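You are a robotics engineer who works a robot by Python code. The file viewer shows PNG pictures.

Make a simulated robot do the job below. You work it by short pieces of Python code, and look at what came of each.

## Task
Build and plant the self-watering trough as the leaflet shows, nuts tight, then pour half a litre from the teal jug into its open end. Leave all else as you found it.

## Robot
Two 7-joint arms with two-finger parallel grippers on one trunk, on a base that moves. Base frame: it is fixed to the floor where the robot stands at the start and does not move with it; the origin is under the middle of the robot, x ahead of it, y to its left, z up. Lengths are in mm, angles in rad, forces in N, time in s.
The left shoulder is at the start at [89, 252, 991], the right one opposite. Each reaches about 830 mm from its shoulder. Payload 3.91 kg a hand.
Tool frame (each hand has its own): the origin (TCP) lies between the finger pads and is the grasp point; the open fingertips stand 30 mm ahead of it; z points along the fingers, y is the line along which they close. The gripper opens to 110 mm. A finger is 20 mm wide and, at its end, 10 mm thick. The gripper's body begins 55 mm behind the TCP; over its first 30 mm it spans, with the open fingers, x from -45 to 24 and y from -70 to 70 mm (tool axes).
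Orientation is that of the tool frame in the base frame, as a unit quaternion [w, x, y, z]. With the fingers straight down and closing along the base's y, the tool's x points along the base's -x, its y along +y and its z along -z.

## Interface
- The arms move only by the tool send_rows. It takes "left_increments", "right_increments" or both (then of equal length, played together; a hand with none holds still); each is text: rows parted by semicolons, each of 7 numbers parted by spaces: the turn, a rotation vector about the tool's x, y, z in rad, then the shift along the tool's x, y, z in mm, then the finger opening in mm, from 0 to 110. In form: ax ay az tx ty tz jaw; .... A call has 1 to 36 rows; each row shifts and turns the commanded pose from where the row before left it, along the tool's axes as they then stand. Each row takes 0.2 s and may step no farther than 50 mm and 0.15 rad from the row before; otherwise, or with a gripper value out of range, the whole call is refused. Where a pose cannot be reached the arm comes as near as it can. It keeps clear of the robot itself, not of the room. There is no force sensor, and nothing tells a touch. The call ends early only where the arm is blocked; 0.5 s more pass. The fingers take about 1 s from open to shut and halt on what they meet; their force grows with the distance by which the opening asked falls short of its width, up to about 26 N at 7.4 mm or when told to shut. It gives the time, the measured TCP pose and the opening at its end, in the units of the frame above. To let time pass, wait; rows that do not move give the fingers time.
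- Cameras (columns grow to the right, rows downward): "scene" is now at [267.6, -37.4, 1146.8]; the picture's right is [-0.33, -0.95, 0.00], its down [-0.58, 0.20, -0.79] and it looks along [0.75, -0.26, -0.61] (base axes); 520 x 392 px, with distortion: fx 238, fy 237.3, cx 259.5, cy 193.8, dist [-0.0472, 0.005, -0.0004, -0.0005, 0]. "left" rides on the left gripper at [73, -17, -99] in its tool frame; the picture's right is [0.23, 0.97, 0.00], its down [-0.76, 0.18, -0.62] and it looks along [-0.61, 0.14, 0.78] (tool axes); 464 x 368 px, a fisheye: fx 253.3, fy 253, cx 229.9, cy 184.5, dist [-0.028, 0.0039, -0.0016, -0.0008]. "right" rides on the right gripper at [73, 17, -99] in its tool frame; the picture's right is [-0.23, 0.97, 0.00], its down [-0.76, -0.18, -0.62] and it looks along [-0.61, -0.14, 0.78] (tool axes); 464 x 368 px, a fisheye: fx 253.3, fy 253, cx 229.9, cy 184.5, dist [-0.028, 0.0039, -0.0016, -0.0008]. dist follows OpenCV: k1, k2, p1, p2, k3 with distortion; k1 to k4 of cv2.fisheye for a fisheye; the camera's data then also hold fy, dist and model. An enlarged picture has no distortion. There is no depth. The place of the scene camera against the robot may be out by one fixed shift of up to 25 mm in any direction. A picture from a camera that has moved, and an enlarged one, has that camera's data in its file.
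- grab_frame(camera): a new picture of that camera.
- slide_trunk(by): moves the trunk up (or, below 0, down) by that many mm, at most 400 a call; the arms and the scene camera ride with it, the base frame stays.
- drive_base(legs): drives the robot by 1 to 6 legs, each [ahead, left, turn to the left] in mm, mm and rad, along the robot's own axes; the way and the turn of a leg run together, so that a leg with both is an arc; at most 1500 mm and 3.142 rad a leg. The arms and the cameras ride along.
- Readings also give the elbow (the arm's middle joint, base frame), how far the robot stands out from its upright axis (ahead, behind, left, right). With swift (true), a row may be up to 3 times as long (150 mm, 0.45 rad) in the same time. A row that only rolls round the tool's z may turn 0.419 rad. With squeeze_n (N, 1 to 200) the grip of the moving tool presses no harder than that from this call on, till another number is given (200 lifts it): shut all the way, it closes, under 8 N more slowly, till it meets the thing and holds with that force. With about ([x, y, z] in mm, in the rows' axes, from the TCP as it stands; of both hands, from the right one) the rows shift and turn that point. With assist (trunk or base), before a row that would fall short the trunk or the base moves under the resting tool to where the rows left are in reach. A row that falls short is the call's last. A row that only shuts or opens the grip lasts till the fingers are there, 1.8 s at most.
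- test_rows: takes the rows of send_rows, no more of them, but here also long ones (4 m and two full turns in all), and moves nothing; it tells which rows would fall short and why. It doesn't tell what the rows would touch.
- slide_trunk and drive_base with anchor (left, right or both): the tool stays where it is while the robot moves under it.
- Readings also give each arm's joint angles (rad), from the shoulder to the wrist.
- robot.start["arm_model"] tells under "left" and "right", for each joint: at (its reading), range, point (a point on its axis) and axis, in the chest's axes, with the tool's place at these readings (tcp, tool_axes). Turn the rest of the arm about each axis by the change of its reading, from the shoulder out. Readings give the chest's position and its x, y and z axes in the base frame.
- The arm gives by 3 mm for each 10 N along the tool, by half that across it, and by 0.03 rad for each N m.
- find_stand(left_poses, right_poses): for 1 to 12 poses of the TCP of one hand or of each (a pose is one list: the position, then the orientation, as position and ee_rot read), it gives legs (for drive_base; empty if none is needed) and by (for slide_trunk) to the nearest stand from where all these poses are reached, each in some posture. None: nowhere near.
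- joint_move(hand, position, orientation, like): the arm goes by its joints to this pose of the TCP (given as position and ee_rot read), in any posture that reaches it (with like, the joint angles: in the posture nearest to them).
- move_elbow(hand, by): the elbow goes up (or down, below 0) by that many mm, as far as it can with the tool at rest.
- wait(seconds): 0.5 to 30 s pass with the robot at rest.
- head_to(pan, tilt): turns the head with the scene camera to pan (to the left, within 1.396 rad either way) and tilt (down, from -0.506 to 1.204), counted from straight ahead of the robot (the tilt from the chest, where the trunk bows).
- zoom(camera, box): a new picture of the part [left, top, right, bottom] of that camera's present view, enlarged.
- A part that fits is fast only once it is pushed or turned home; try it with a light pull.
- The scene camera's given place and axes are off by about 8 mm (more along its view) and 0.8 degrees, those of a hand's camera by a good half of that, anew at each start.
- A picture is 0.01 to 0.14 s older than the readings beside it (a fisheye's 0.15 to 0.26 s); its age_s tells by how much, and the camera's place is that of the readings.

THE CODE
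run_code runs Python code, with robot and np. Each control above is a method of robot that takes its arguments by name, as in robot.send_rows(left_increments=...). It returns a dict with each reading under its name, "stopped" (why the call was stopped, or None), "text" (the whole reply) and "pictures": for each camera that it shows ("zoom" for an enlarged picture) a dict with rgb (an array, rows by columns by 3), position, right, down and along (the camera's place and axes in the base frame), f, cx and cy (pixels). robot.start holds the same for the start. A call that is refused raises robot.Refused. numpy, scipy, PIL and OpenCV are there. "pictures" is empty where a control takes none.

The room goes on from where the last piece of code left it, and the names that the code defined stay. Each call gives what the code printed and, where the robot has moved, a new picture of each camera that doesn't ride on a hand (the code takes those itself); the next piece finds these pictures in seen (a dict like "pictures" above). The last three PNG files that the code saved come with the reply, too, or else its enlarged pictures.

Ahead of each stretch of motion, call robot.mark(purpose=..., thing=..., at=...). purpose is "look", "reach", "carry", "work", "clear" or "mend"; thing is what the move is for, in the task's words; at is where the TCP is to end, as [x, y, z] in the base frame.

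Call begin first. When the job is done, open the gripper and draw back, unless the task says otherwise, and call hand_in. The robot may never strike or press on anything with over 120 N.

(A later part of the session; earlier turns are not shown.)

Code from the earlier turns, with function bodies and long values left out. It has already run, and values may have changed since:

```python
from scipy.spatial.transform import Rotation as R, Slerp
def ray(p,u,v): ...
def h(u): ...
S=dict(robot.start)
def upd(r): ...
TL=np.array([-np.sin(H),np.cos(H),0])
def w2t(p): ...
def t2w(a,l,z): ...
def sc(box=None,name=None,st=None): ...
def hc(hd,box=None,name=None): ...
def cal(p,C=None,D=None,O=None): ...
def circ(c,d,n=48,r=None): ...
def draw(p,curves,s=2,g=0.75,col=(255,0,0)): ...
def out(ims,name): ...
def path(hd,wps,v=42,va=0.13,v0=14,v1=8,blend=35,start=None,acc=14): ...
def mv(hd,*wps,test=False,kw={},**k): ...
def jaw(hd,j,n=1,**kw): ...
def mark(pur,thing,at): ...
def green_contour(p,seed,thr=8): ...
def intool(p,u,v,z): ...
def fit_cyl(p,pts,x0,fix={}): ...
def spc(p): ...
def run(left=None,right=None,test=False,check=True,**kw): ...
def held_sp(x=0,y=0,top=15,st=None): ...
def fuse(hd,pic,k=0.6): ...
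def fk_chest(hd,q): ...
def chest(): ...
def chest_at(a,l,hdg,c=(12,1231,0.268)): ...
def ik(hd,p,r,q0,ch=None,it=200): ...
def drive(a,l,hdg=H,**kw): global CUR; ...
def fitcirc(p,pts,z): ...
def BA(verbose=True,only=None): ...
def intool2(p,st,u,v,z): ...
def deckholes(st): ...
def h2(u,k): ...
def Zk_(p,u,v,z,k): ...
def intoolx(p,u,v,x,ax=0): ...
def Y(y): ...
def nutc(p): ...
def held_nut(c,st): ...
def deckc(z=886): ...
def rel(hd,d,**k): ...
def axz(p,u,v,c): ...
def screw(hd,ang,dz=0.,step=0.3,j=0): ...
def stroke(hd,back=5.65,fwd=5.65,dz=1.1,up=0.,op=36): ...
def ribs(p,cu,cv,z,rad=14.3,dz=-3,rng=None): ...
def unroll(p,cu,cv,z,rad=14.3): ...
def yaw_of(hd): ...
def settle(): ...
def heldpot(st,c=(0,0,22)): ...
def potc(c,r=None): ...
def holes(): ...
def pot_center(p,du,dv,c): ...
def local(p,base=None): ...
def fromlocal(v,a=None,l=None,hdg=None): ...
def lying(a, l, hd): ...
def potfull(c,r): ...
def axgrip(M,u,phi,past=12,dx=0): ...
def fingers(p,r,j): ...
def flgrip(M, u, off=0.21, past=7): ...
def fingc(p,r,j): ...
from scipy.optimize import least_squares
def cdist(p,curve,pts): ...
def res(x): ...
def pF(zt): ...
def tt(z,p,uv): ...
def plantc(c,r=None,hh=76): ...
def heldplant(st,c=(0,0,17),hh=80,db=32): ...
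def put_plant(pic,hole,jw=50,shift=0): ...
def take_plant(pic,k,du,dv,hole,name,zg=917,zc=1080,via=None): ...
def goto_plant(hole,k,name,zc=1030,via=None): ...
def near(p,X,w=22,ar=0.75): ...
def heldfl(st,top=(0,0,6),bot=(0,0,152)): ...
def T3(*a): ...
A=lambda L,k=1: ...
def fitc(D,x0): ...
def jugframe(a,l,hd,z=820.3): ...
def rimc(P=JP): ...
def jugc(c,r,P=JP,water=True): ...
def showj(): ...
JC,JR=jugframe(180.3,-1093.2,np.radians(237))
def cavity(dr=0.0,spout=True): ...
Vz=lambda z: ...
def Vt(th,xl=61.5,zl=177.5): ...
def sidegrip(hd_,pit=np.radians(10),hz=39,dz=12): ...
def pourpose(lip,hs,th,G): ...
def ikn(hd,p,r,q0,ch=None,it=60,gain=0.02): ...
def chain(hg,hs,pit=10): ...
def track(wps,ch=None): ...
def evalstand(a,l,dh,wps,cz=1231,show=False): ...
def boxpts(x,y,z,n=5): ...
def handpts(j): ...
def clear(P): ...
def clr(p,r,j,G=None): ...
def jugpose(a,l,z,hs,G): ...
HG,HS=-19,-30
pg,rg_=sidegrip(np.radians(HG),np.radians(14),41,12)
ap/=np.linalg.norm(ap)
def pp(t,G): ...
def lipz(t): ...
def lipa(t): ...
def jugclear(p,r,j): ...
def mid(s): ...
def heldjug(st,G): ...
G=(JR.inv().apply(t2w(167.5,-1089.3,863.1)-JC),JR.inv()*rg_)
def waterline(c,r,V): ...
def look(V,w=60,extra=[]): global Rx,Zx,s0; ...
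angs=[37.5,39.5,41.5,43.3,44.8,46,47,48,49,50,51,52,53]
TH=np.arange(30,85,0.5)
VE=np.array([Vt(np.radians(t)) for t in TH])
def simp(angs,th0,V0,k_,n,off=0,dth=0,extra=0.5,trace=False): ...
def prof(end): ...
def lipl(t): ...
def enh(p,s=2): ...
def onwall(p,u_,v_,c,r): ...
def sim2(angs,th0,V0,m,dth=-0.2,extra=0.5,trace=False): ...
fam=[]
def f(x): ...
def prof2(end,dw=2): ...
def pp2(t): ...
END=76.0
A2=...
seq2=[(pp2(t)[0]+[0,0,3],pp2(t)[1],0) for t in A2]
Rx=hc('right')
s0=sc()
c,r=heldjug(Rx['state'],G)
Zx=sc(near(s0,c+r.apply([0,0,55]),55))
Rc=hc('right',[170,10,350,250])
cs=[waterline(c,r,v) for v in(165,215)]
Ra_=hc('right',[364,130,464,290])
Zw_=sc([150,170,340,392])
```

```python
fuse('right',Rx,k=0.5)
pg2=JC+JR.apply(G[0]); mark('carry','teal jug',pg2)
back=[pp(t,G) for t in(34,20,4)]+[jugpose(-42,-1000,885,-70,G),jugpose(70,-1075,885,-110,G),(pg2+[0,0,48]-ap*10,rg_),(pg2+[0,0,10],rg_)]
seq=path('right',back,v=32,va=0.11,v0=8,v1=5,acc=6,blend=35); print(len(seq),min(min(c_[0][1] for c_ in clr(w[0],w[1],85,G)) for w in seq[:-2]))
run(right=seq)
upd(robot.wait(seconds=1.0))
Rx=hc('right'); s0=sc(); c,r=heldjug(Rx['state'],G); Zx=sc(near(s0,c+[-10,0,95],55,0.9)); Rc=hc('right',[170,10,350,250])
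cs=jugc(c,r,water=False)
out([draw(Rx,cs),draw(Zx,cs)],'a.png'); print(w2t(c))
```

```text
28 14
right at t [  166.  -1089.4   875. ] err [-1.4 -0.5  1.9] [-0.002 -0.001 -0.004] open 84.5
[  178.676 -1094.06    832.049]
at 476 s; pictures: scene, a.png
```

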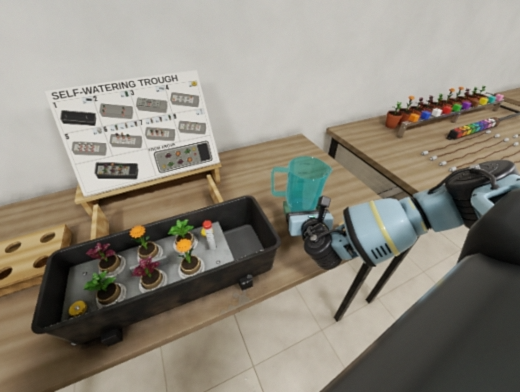

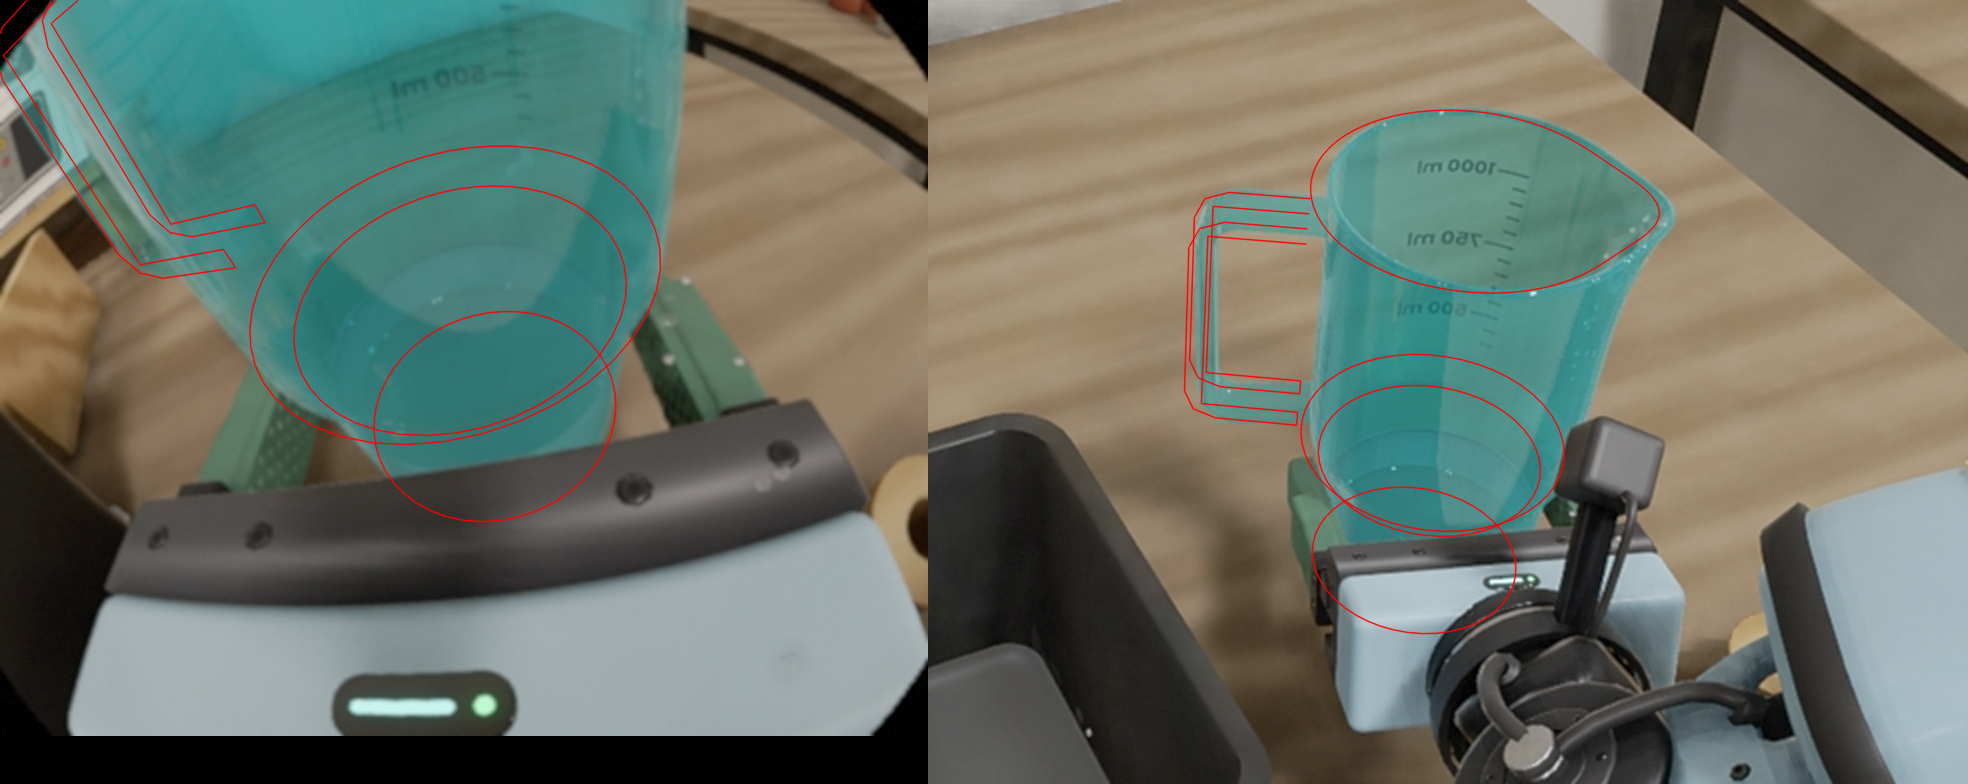

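```python
fuse('right',Rx,k=0.5)
qd=R.from_rotvec(JR.apply([0,-np.radians(2.2),0]))*rg_
pd=pg2+[0,0,0.3]
mv('right',(pd+[0,0,4],qd),(pd,qd),v=5,v0=4,v1=2.5,blend=2)
mark('clear','teal jug',pg-ap*110+[0,0,130])
jaw('right',108)
settle()
s0=sc(); Zx=sc(near(s0,JC+[-10,0,90],55,0.9)); Rx=hc('right'); cs=jugc(JC,JR,water=False)
out([draw(Rx,cs),draw(Zx,cs)],'a.png')
```

```text
right at t [  167.8 -1089.4   863.1] err [ 0.3 -0.  -0.3] [-0.003  0.002  0.003] open 84.5
right at t [  168.3 -1089.7   862.9] err [ 0.9 -0.2 -0.5] [-0.003  0.002  0.003] open 107.4
at 478 s; pictures: scene, a.png
```

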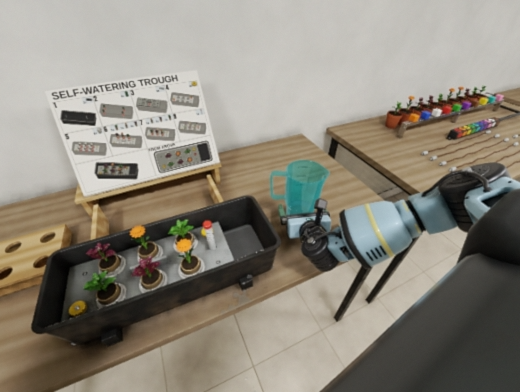

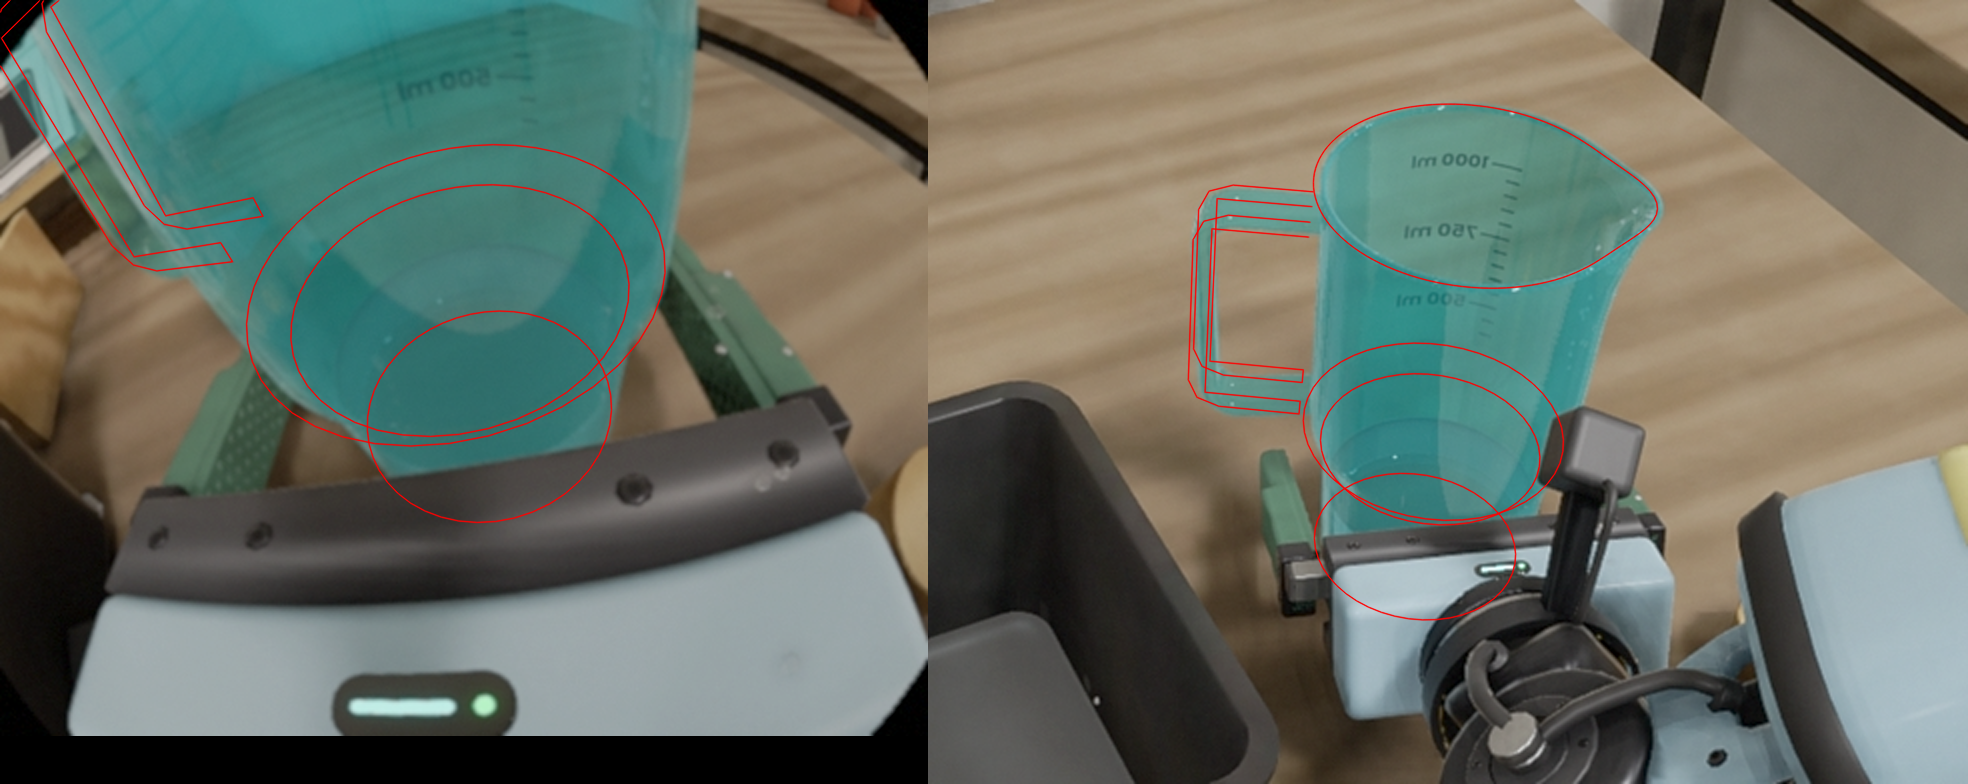

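```python
wps=[(pg-ap*66+[0,0,5]-TL*3,rg_,110),(pg-ap*80+[0,0,90]-TL*8,rg_),(pg-ap*150+[0,0,130]-TL*25,rg_)]
seq=path('right',wps,v=32,blend=22); print([ (clr(*w)[0],jugclear(*w)) for w in seq])
run(right=seq)
settle()
s0=sc(); Zx=sc(near(s0,JC+[0,0,50],30,0.9)); Rx=hc('right'); Rc=hc('right',near(Rx,JC+[0,0,55],62,1))
cs=[circ(JC+[0,0,z],79.5) for z in(30,40)]+[circ(JC+[0,0,1],81)]
out([draw(Rc,cs),draw(Zx,cs)],'a.png'); out([draw(enh(Rc),[],g=1),draw(enh(Zx),[],g=1)],'b.png')
Zw_=sc([20,170,360,370]); out([draw(Zw_,[],s=3.4)],'c.png')
```

```text
[(('table', 16), 13), (('table', 19), 18), (('right', 22), 22), (('right', 22), 22), (('right', 24), 23), (('right', 36), 35), (('right', 47), 51), (('right', 59), 64), (('right', 67), 72)]
right at t [   27.2 -1064.6   992.8] err [-0.5  0.8 -1.4] [-0.006 -0.001 -0.002] open 107.4
at 481 s; pictures: scene, a.png, b.png, c.png
```

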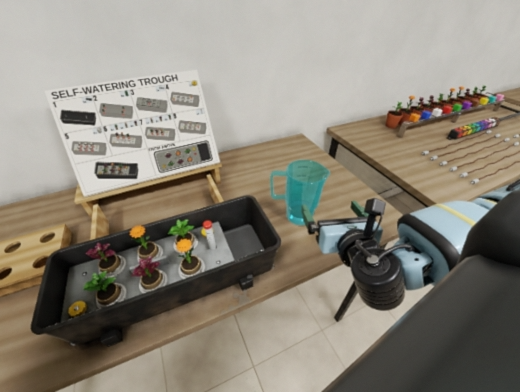

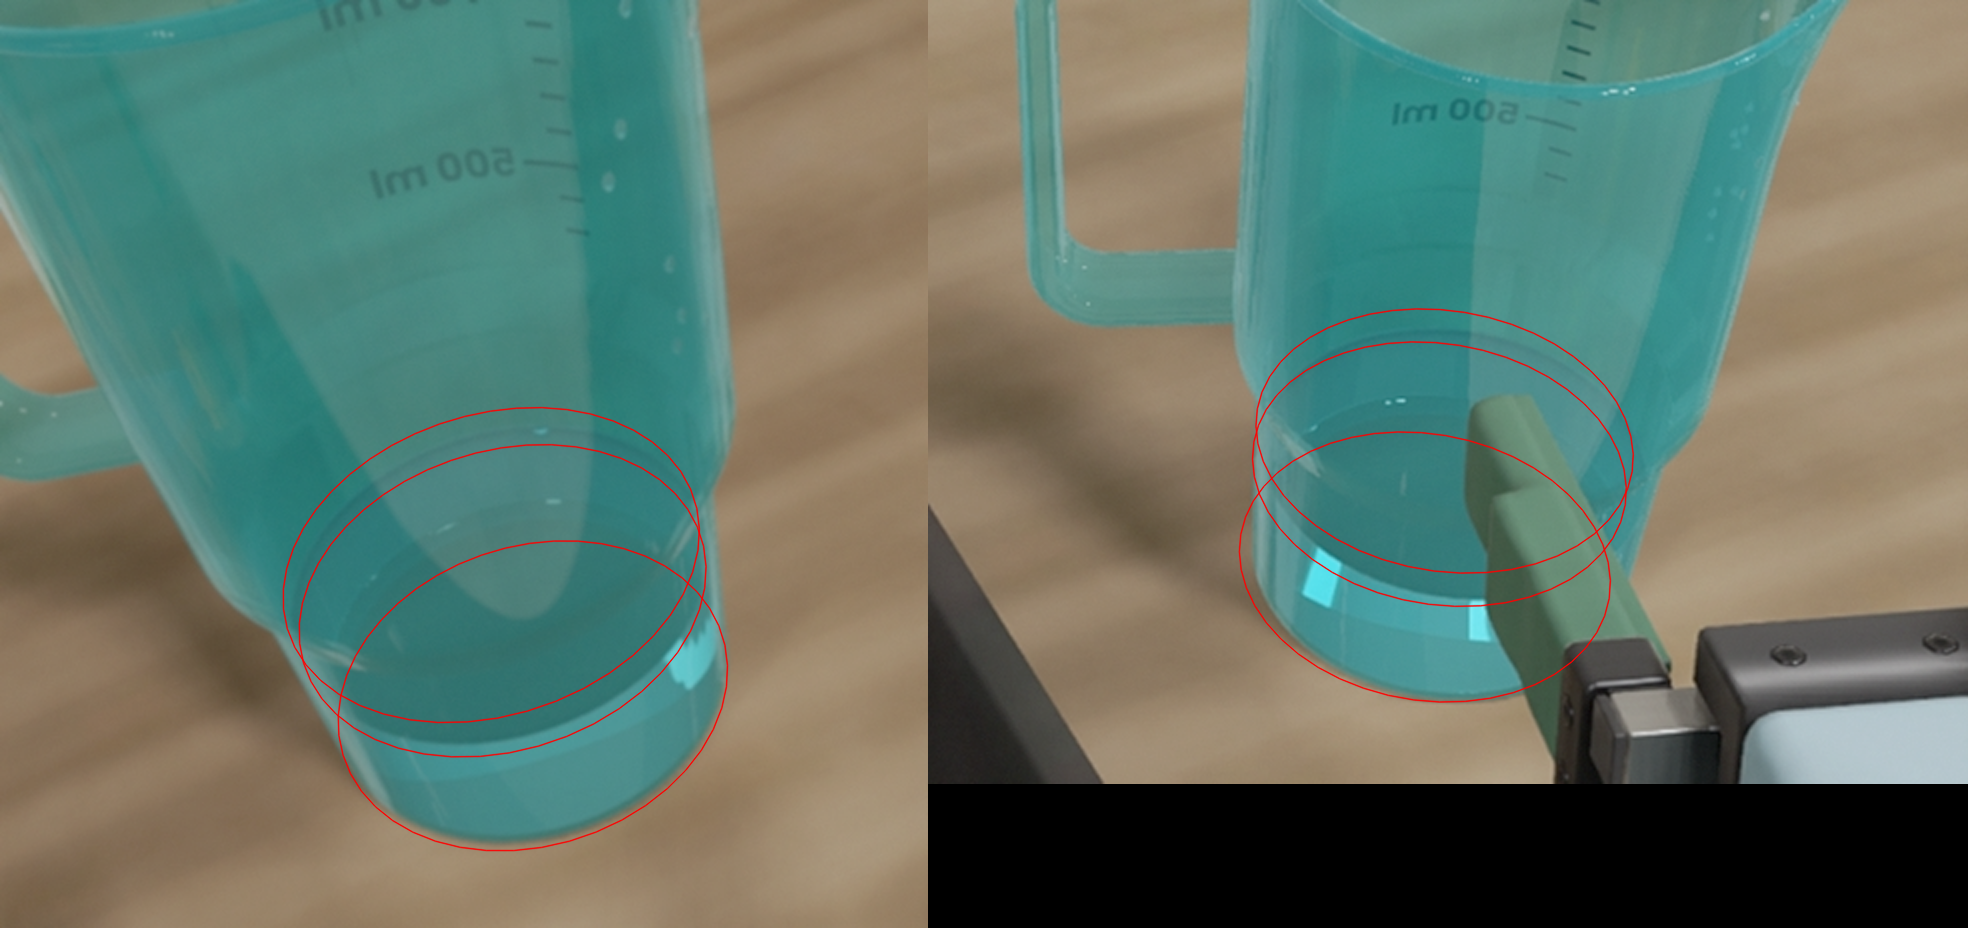

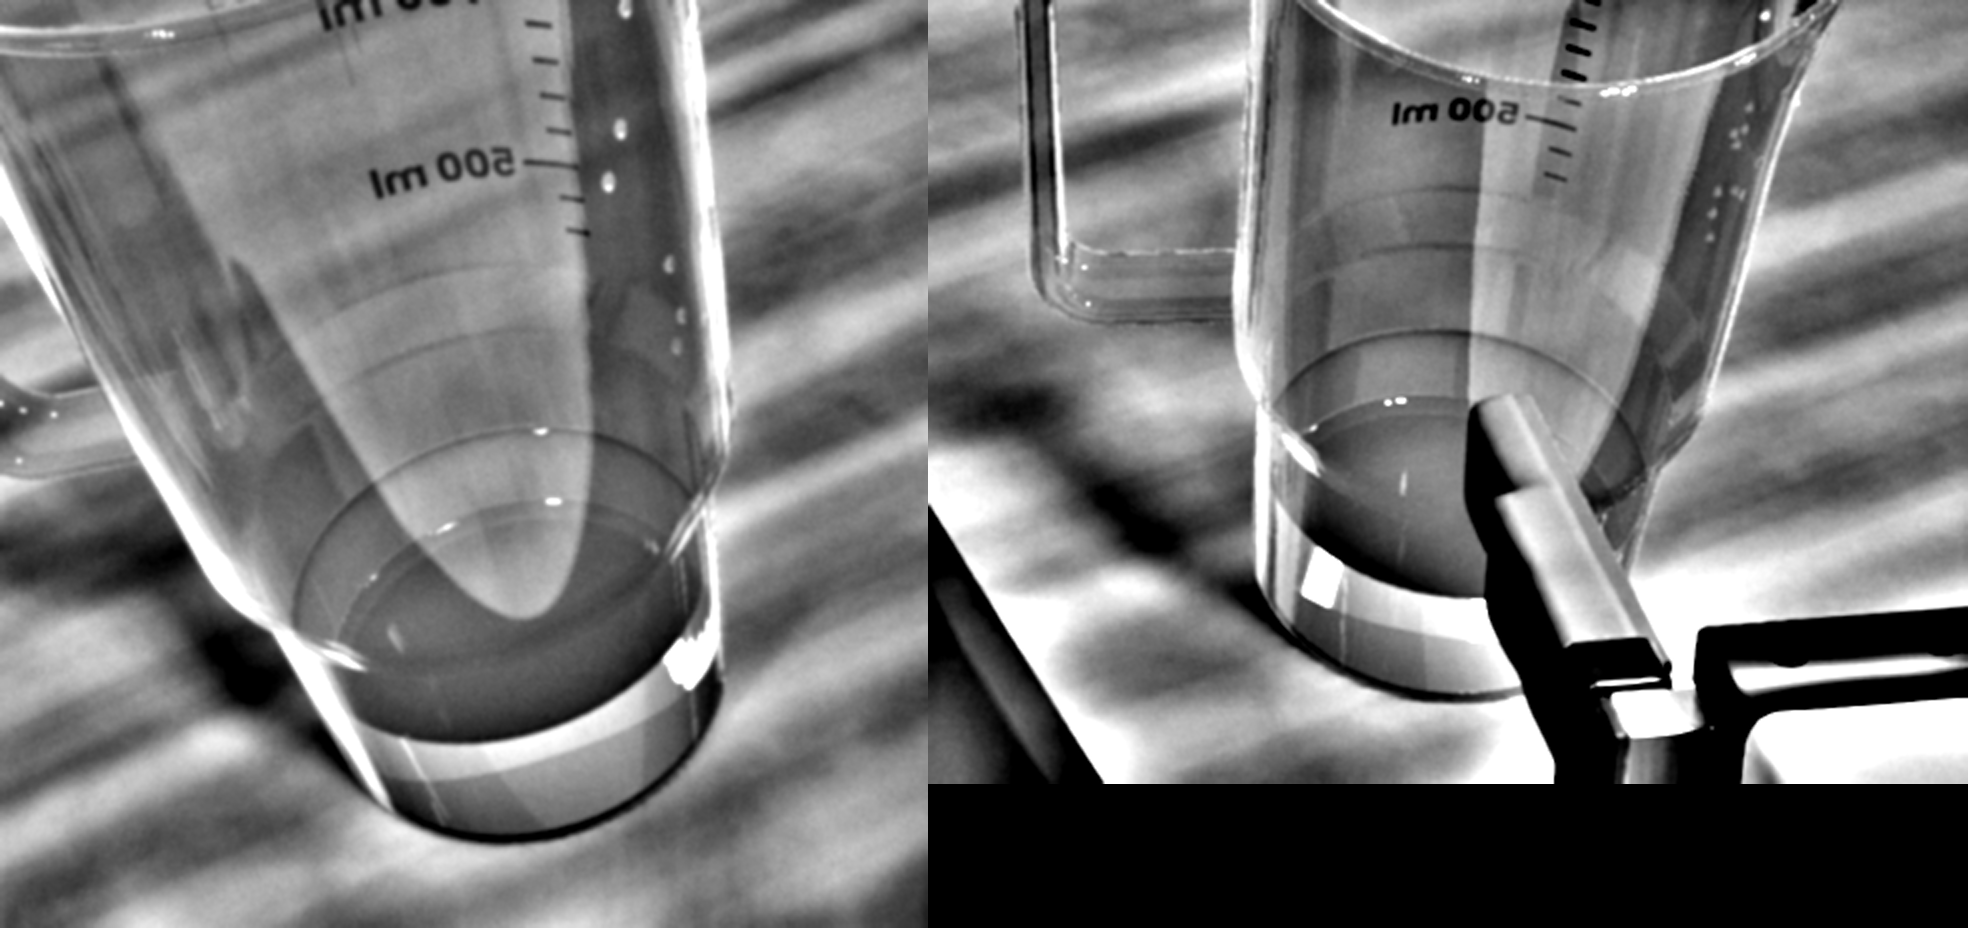

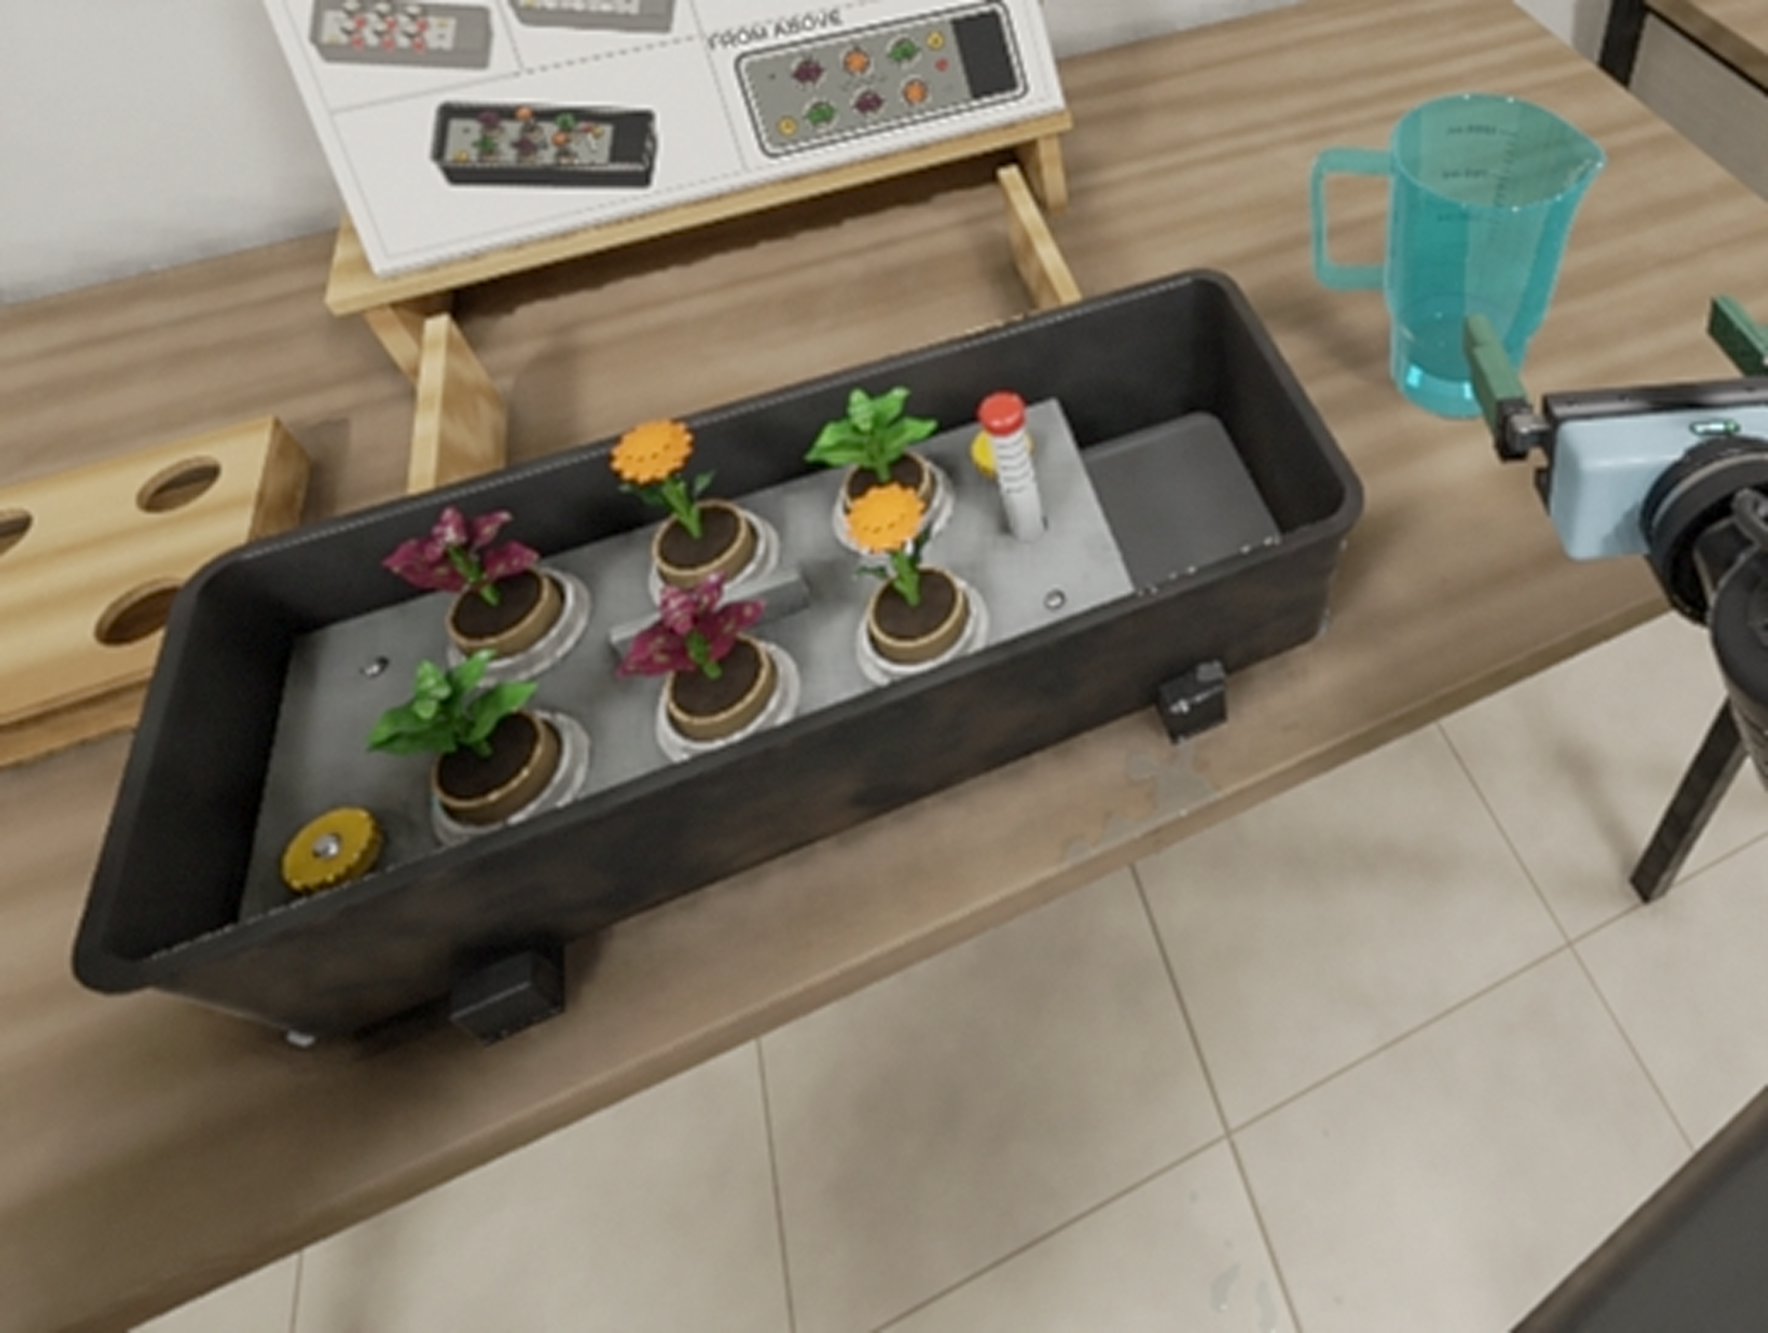

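```python
Za_=sc([210,255,290,315]); Zb_=sc([215,325,305,392]); out([draw(Za_,[],s=1.9),draw(Zb_,[],s=1.9,g=1.2)],'a.png')
print('left in jug',round(Vz(33.5)),'at start',round(Vz(115.3)),S['left_opening'],S['right_opening'])
```

```text
left in jug 150 at start 696 69.6 107.4
at 481 s; pictures: a.png
```

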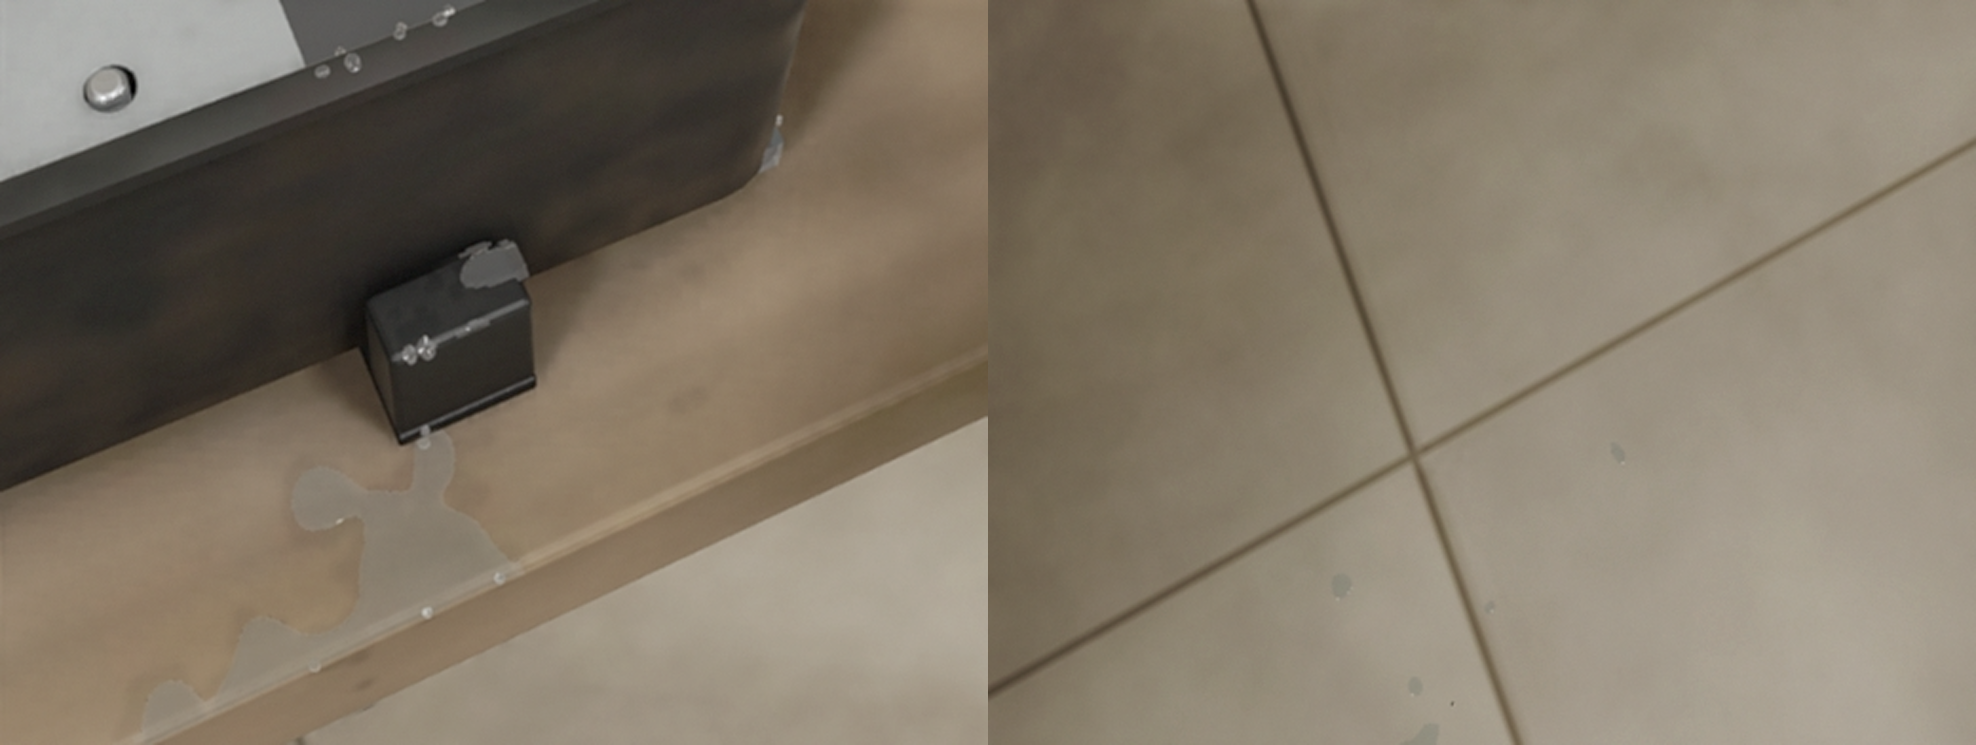

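Request:
hand_in()

```text
Handed in.
```

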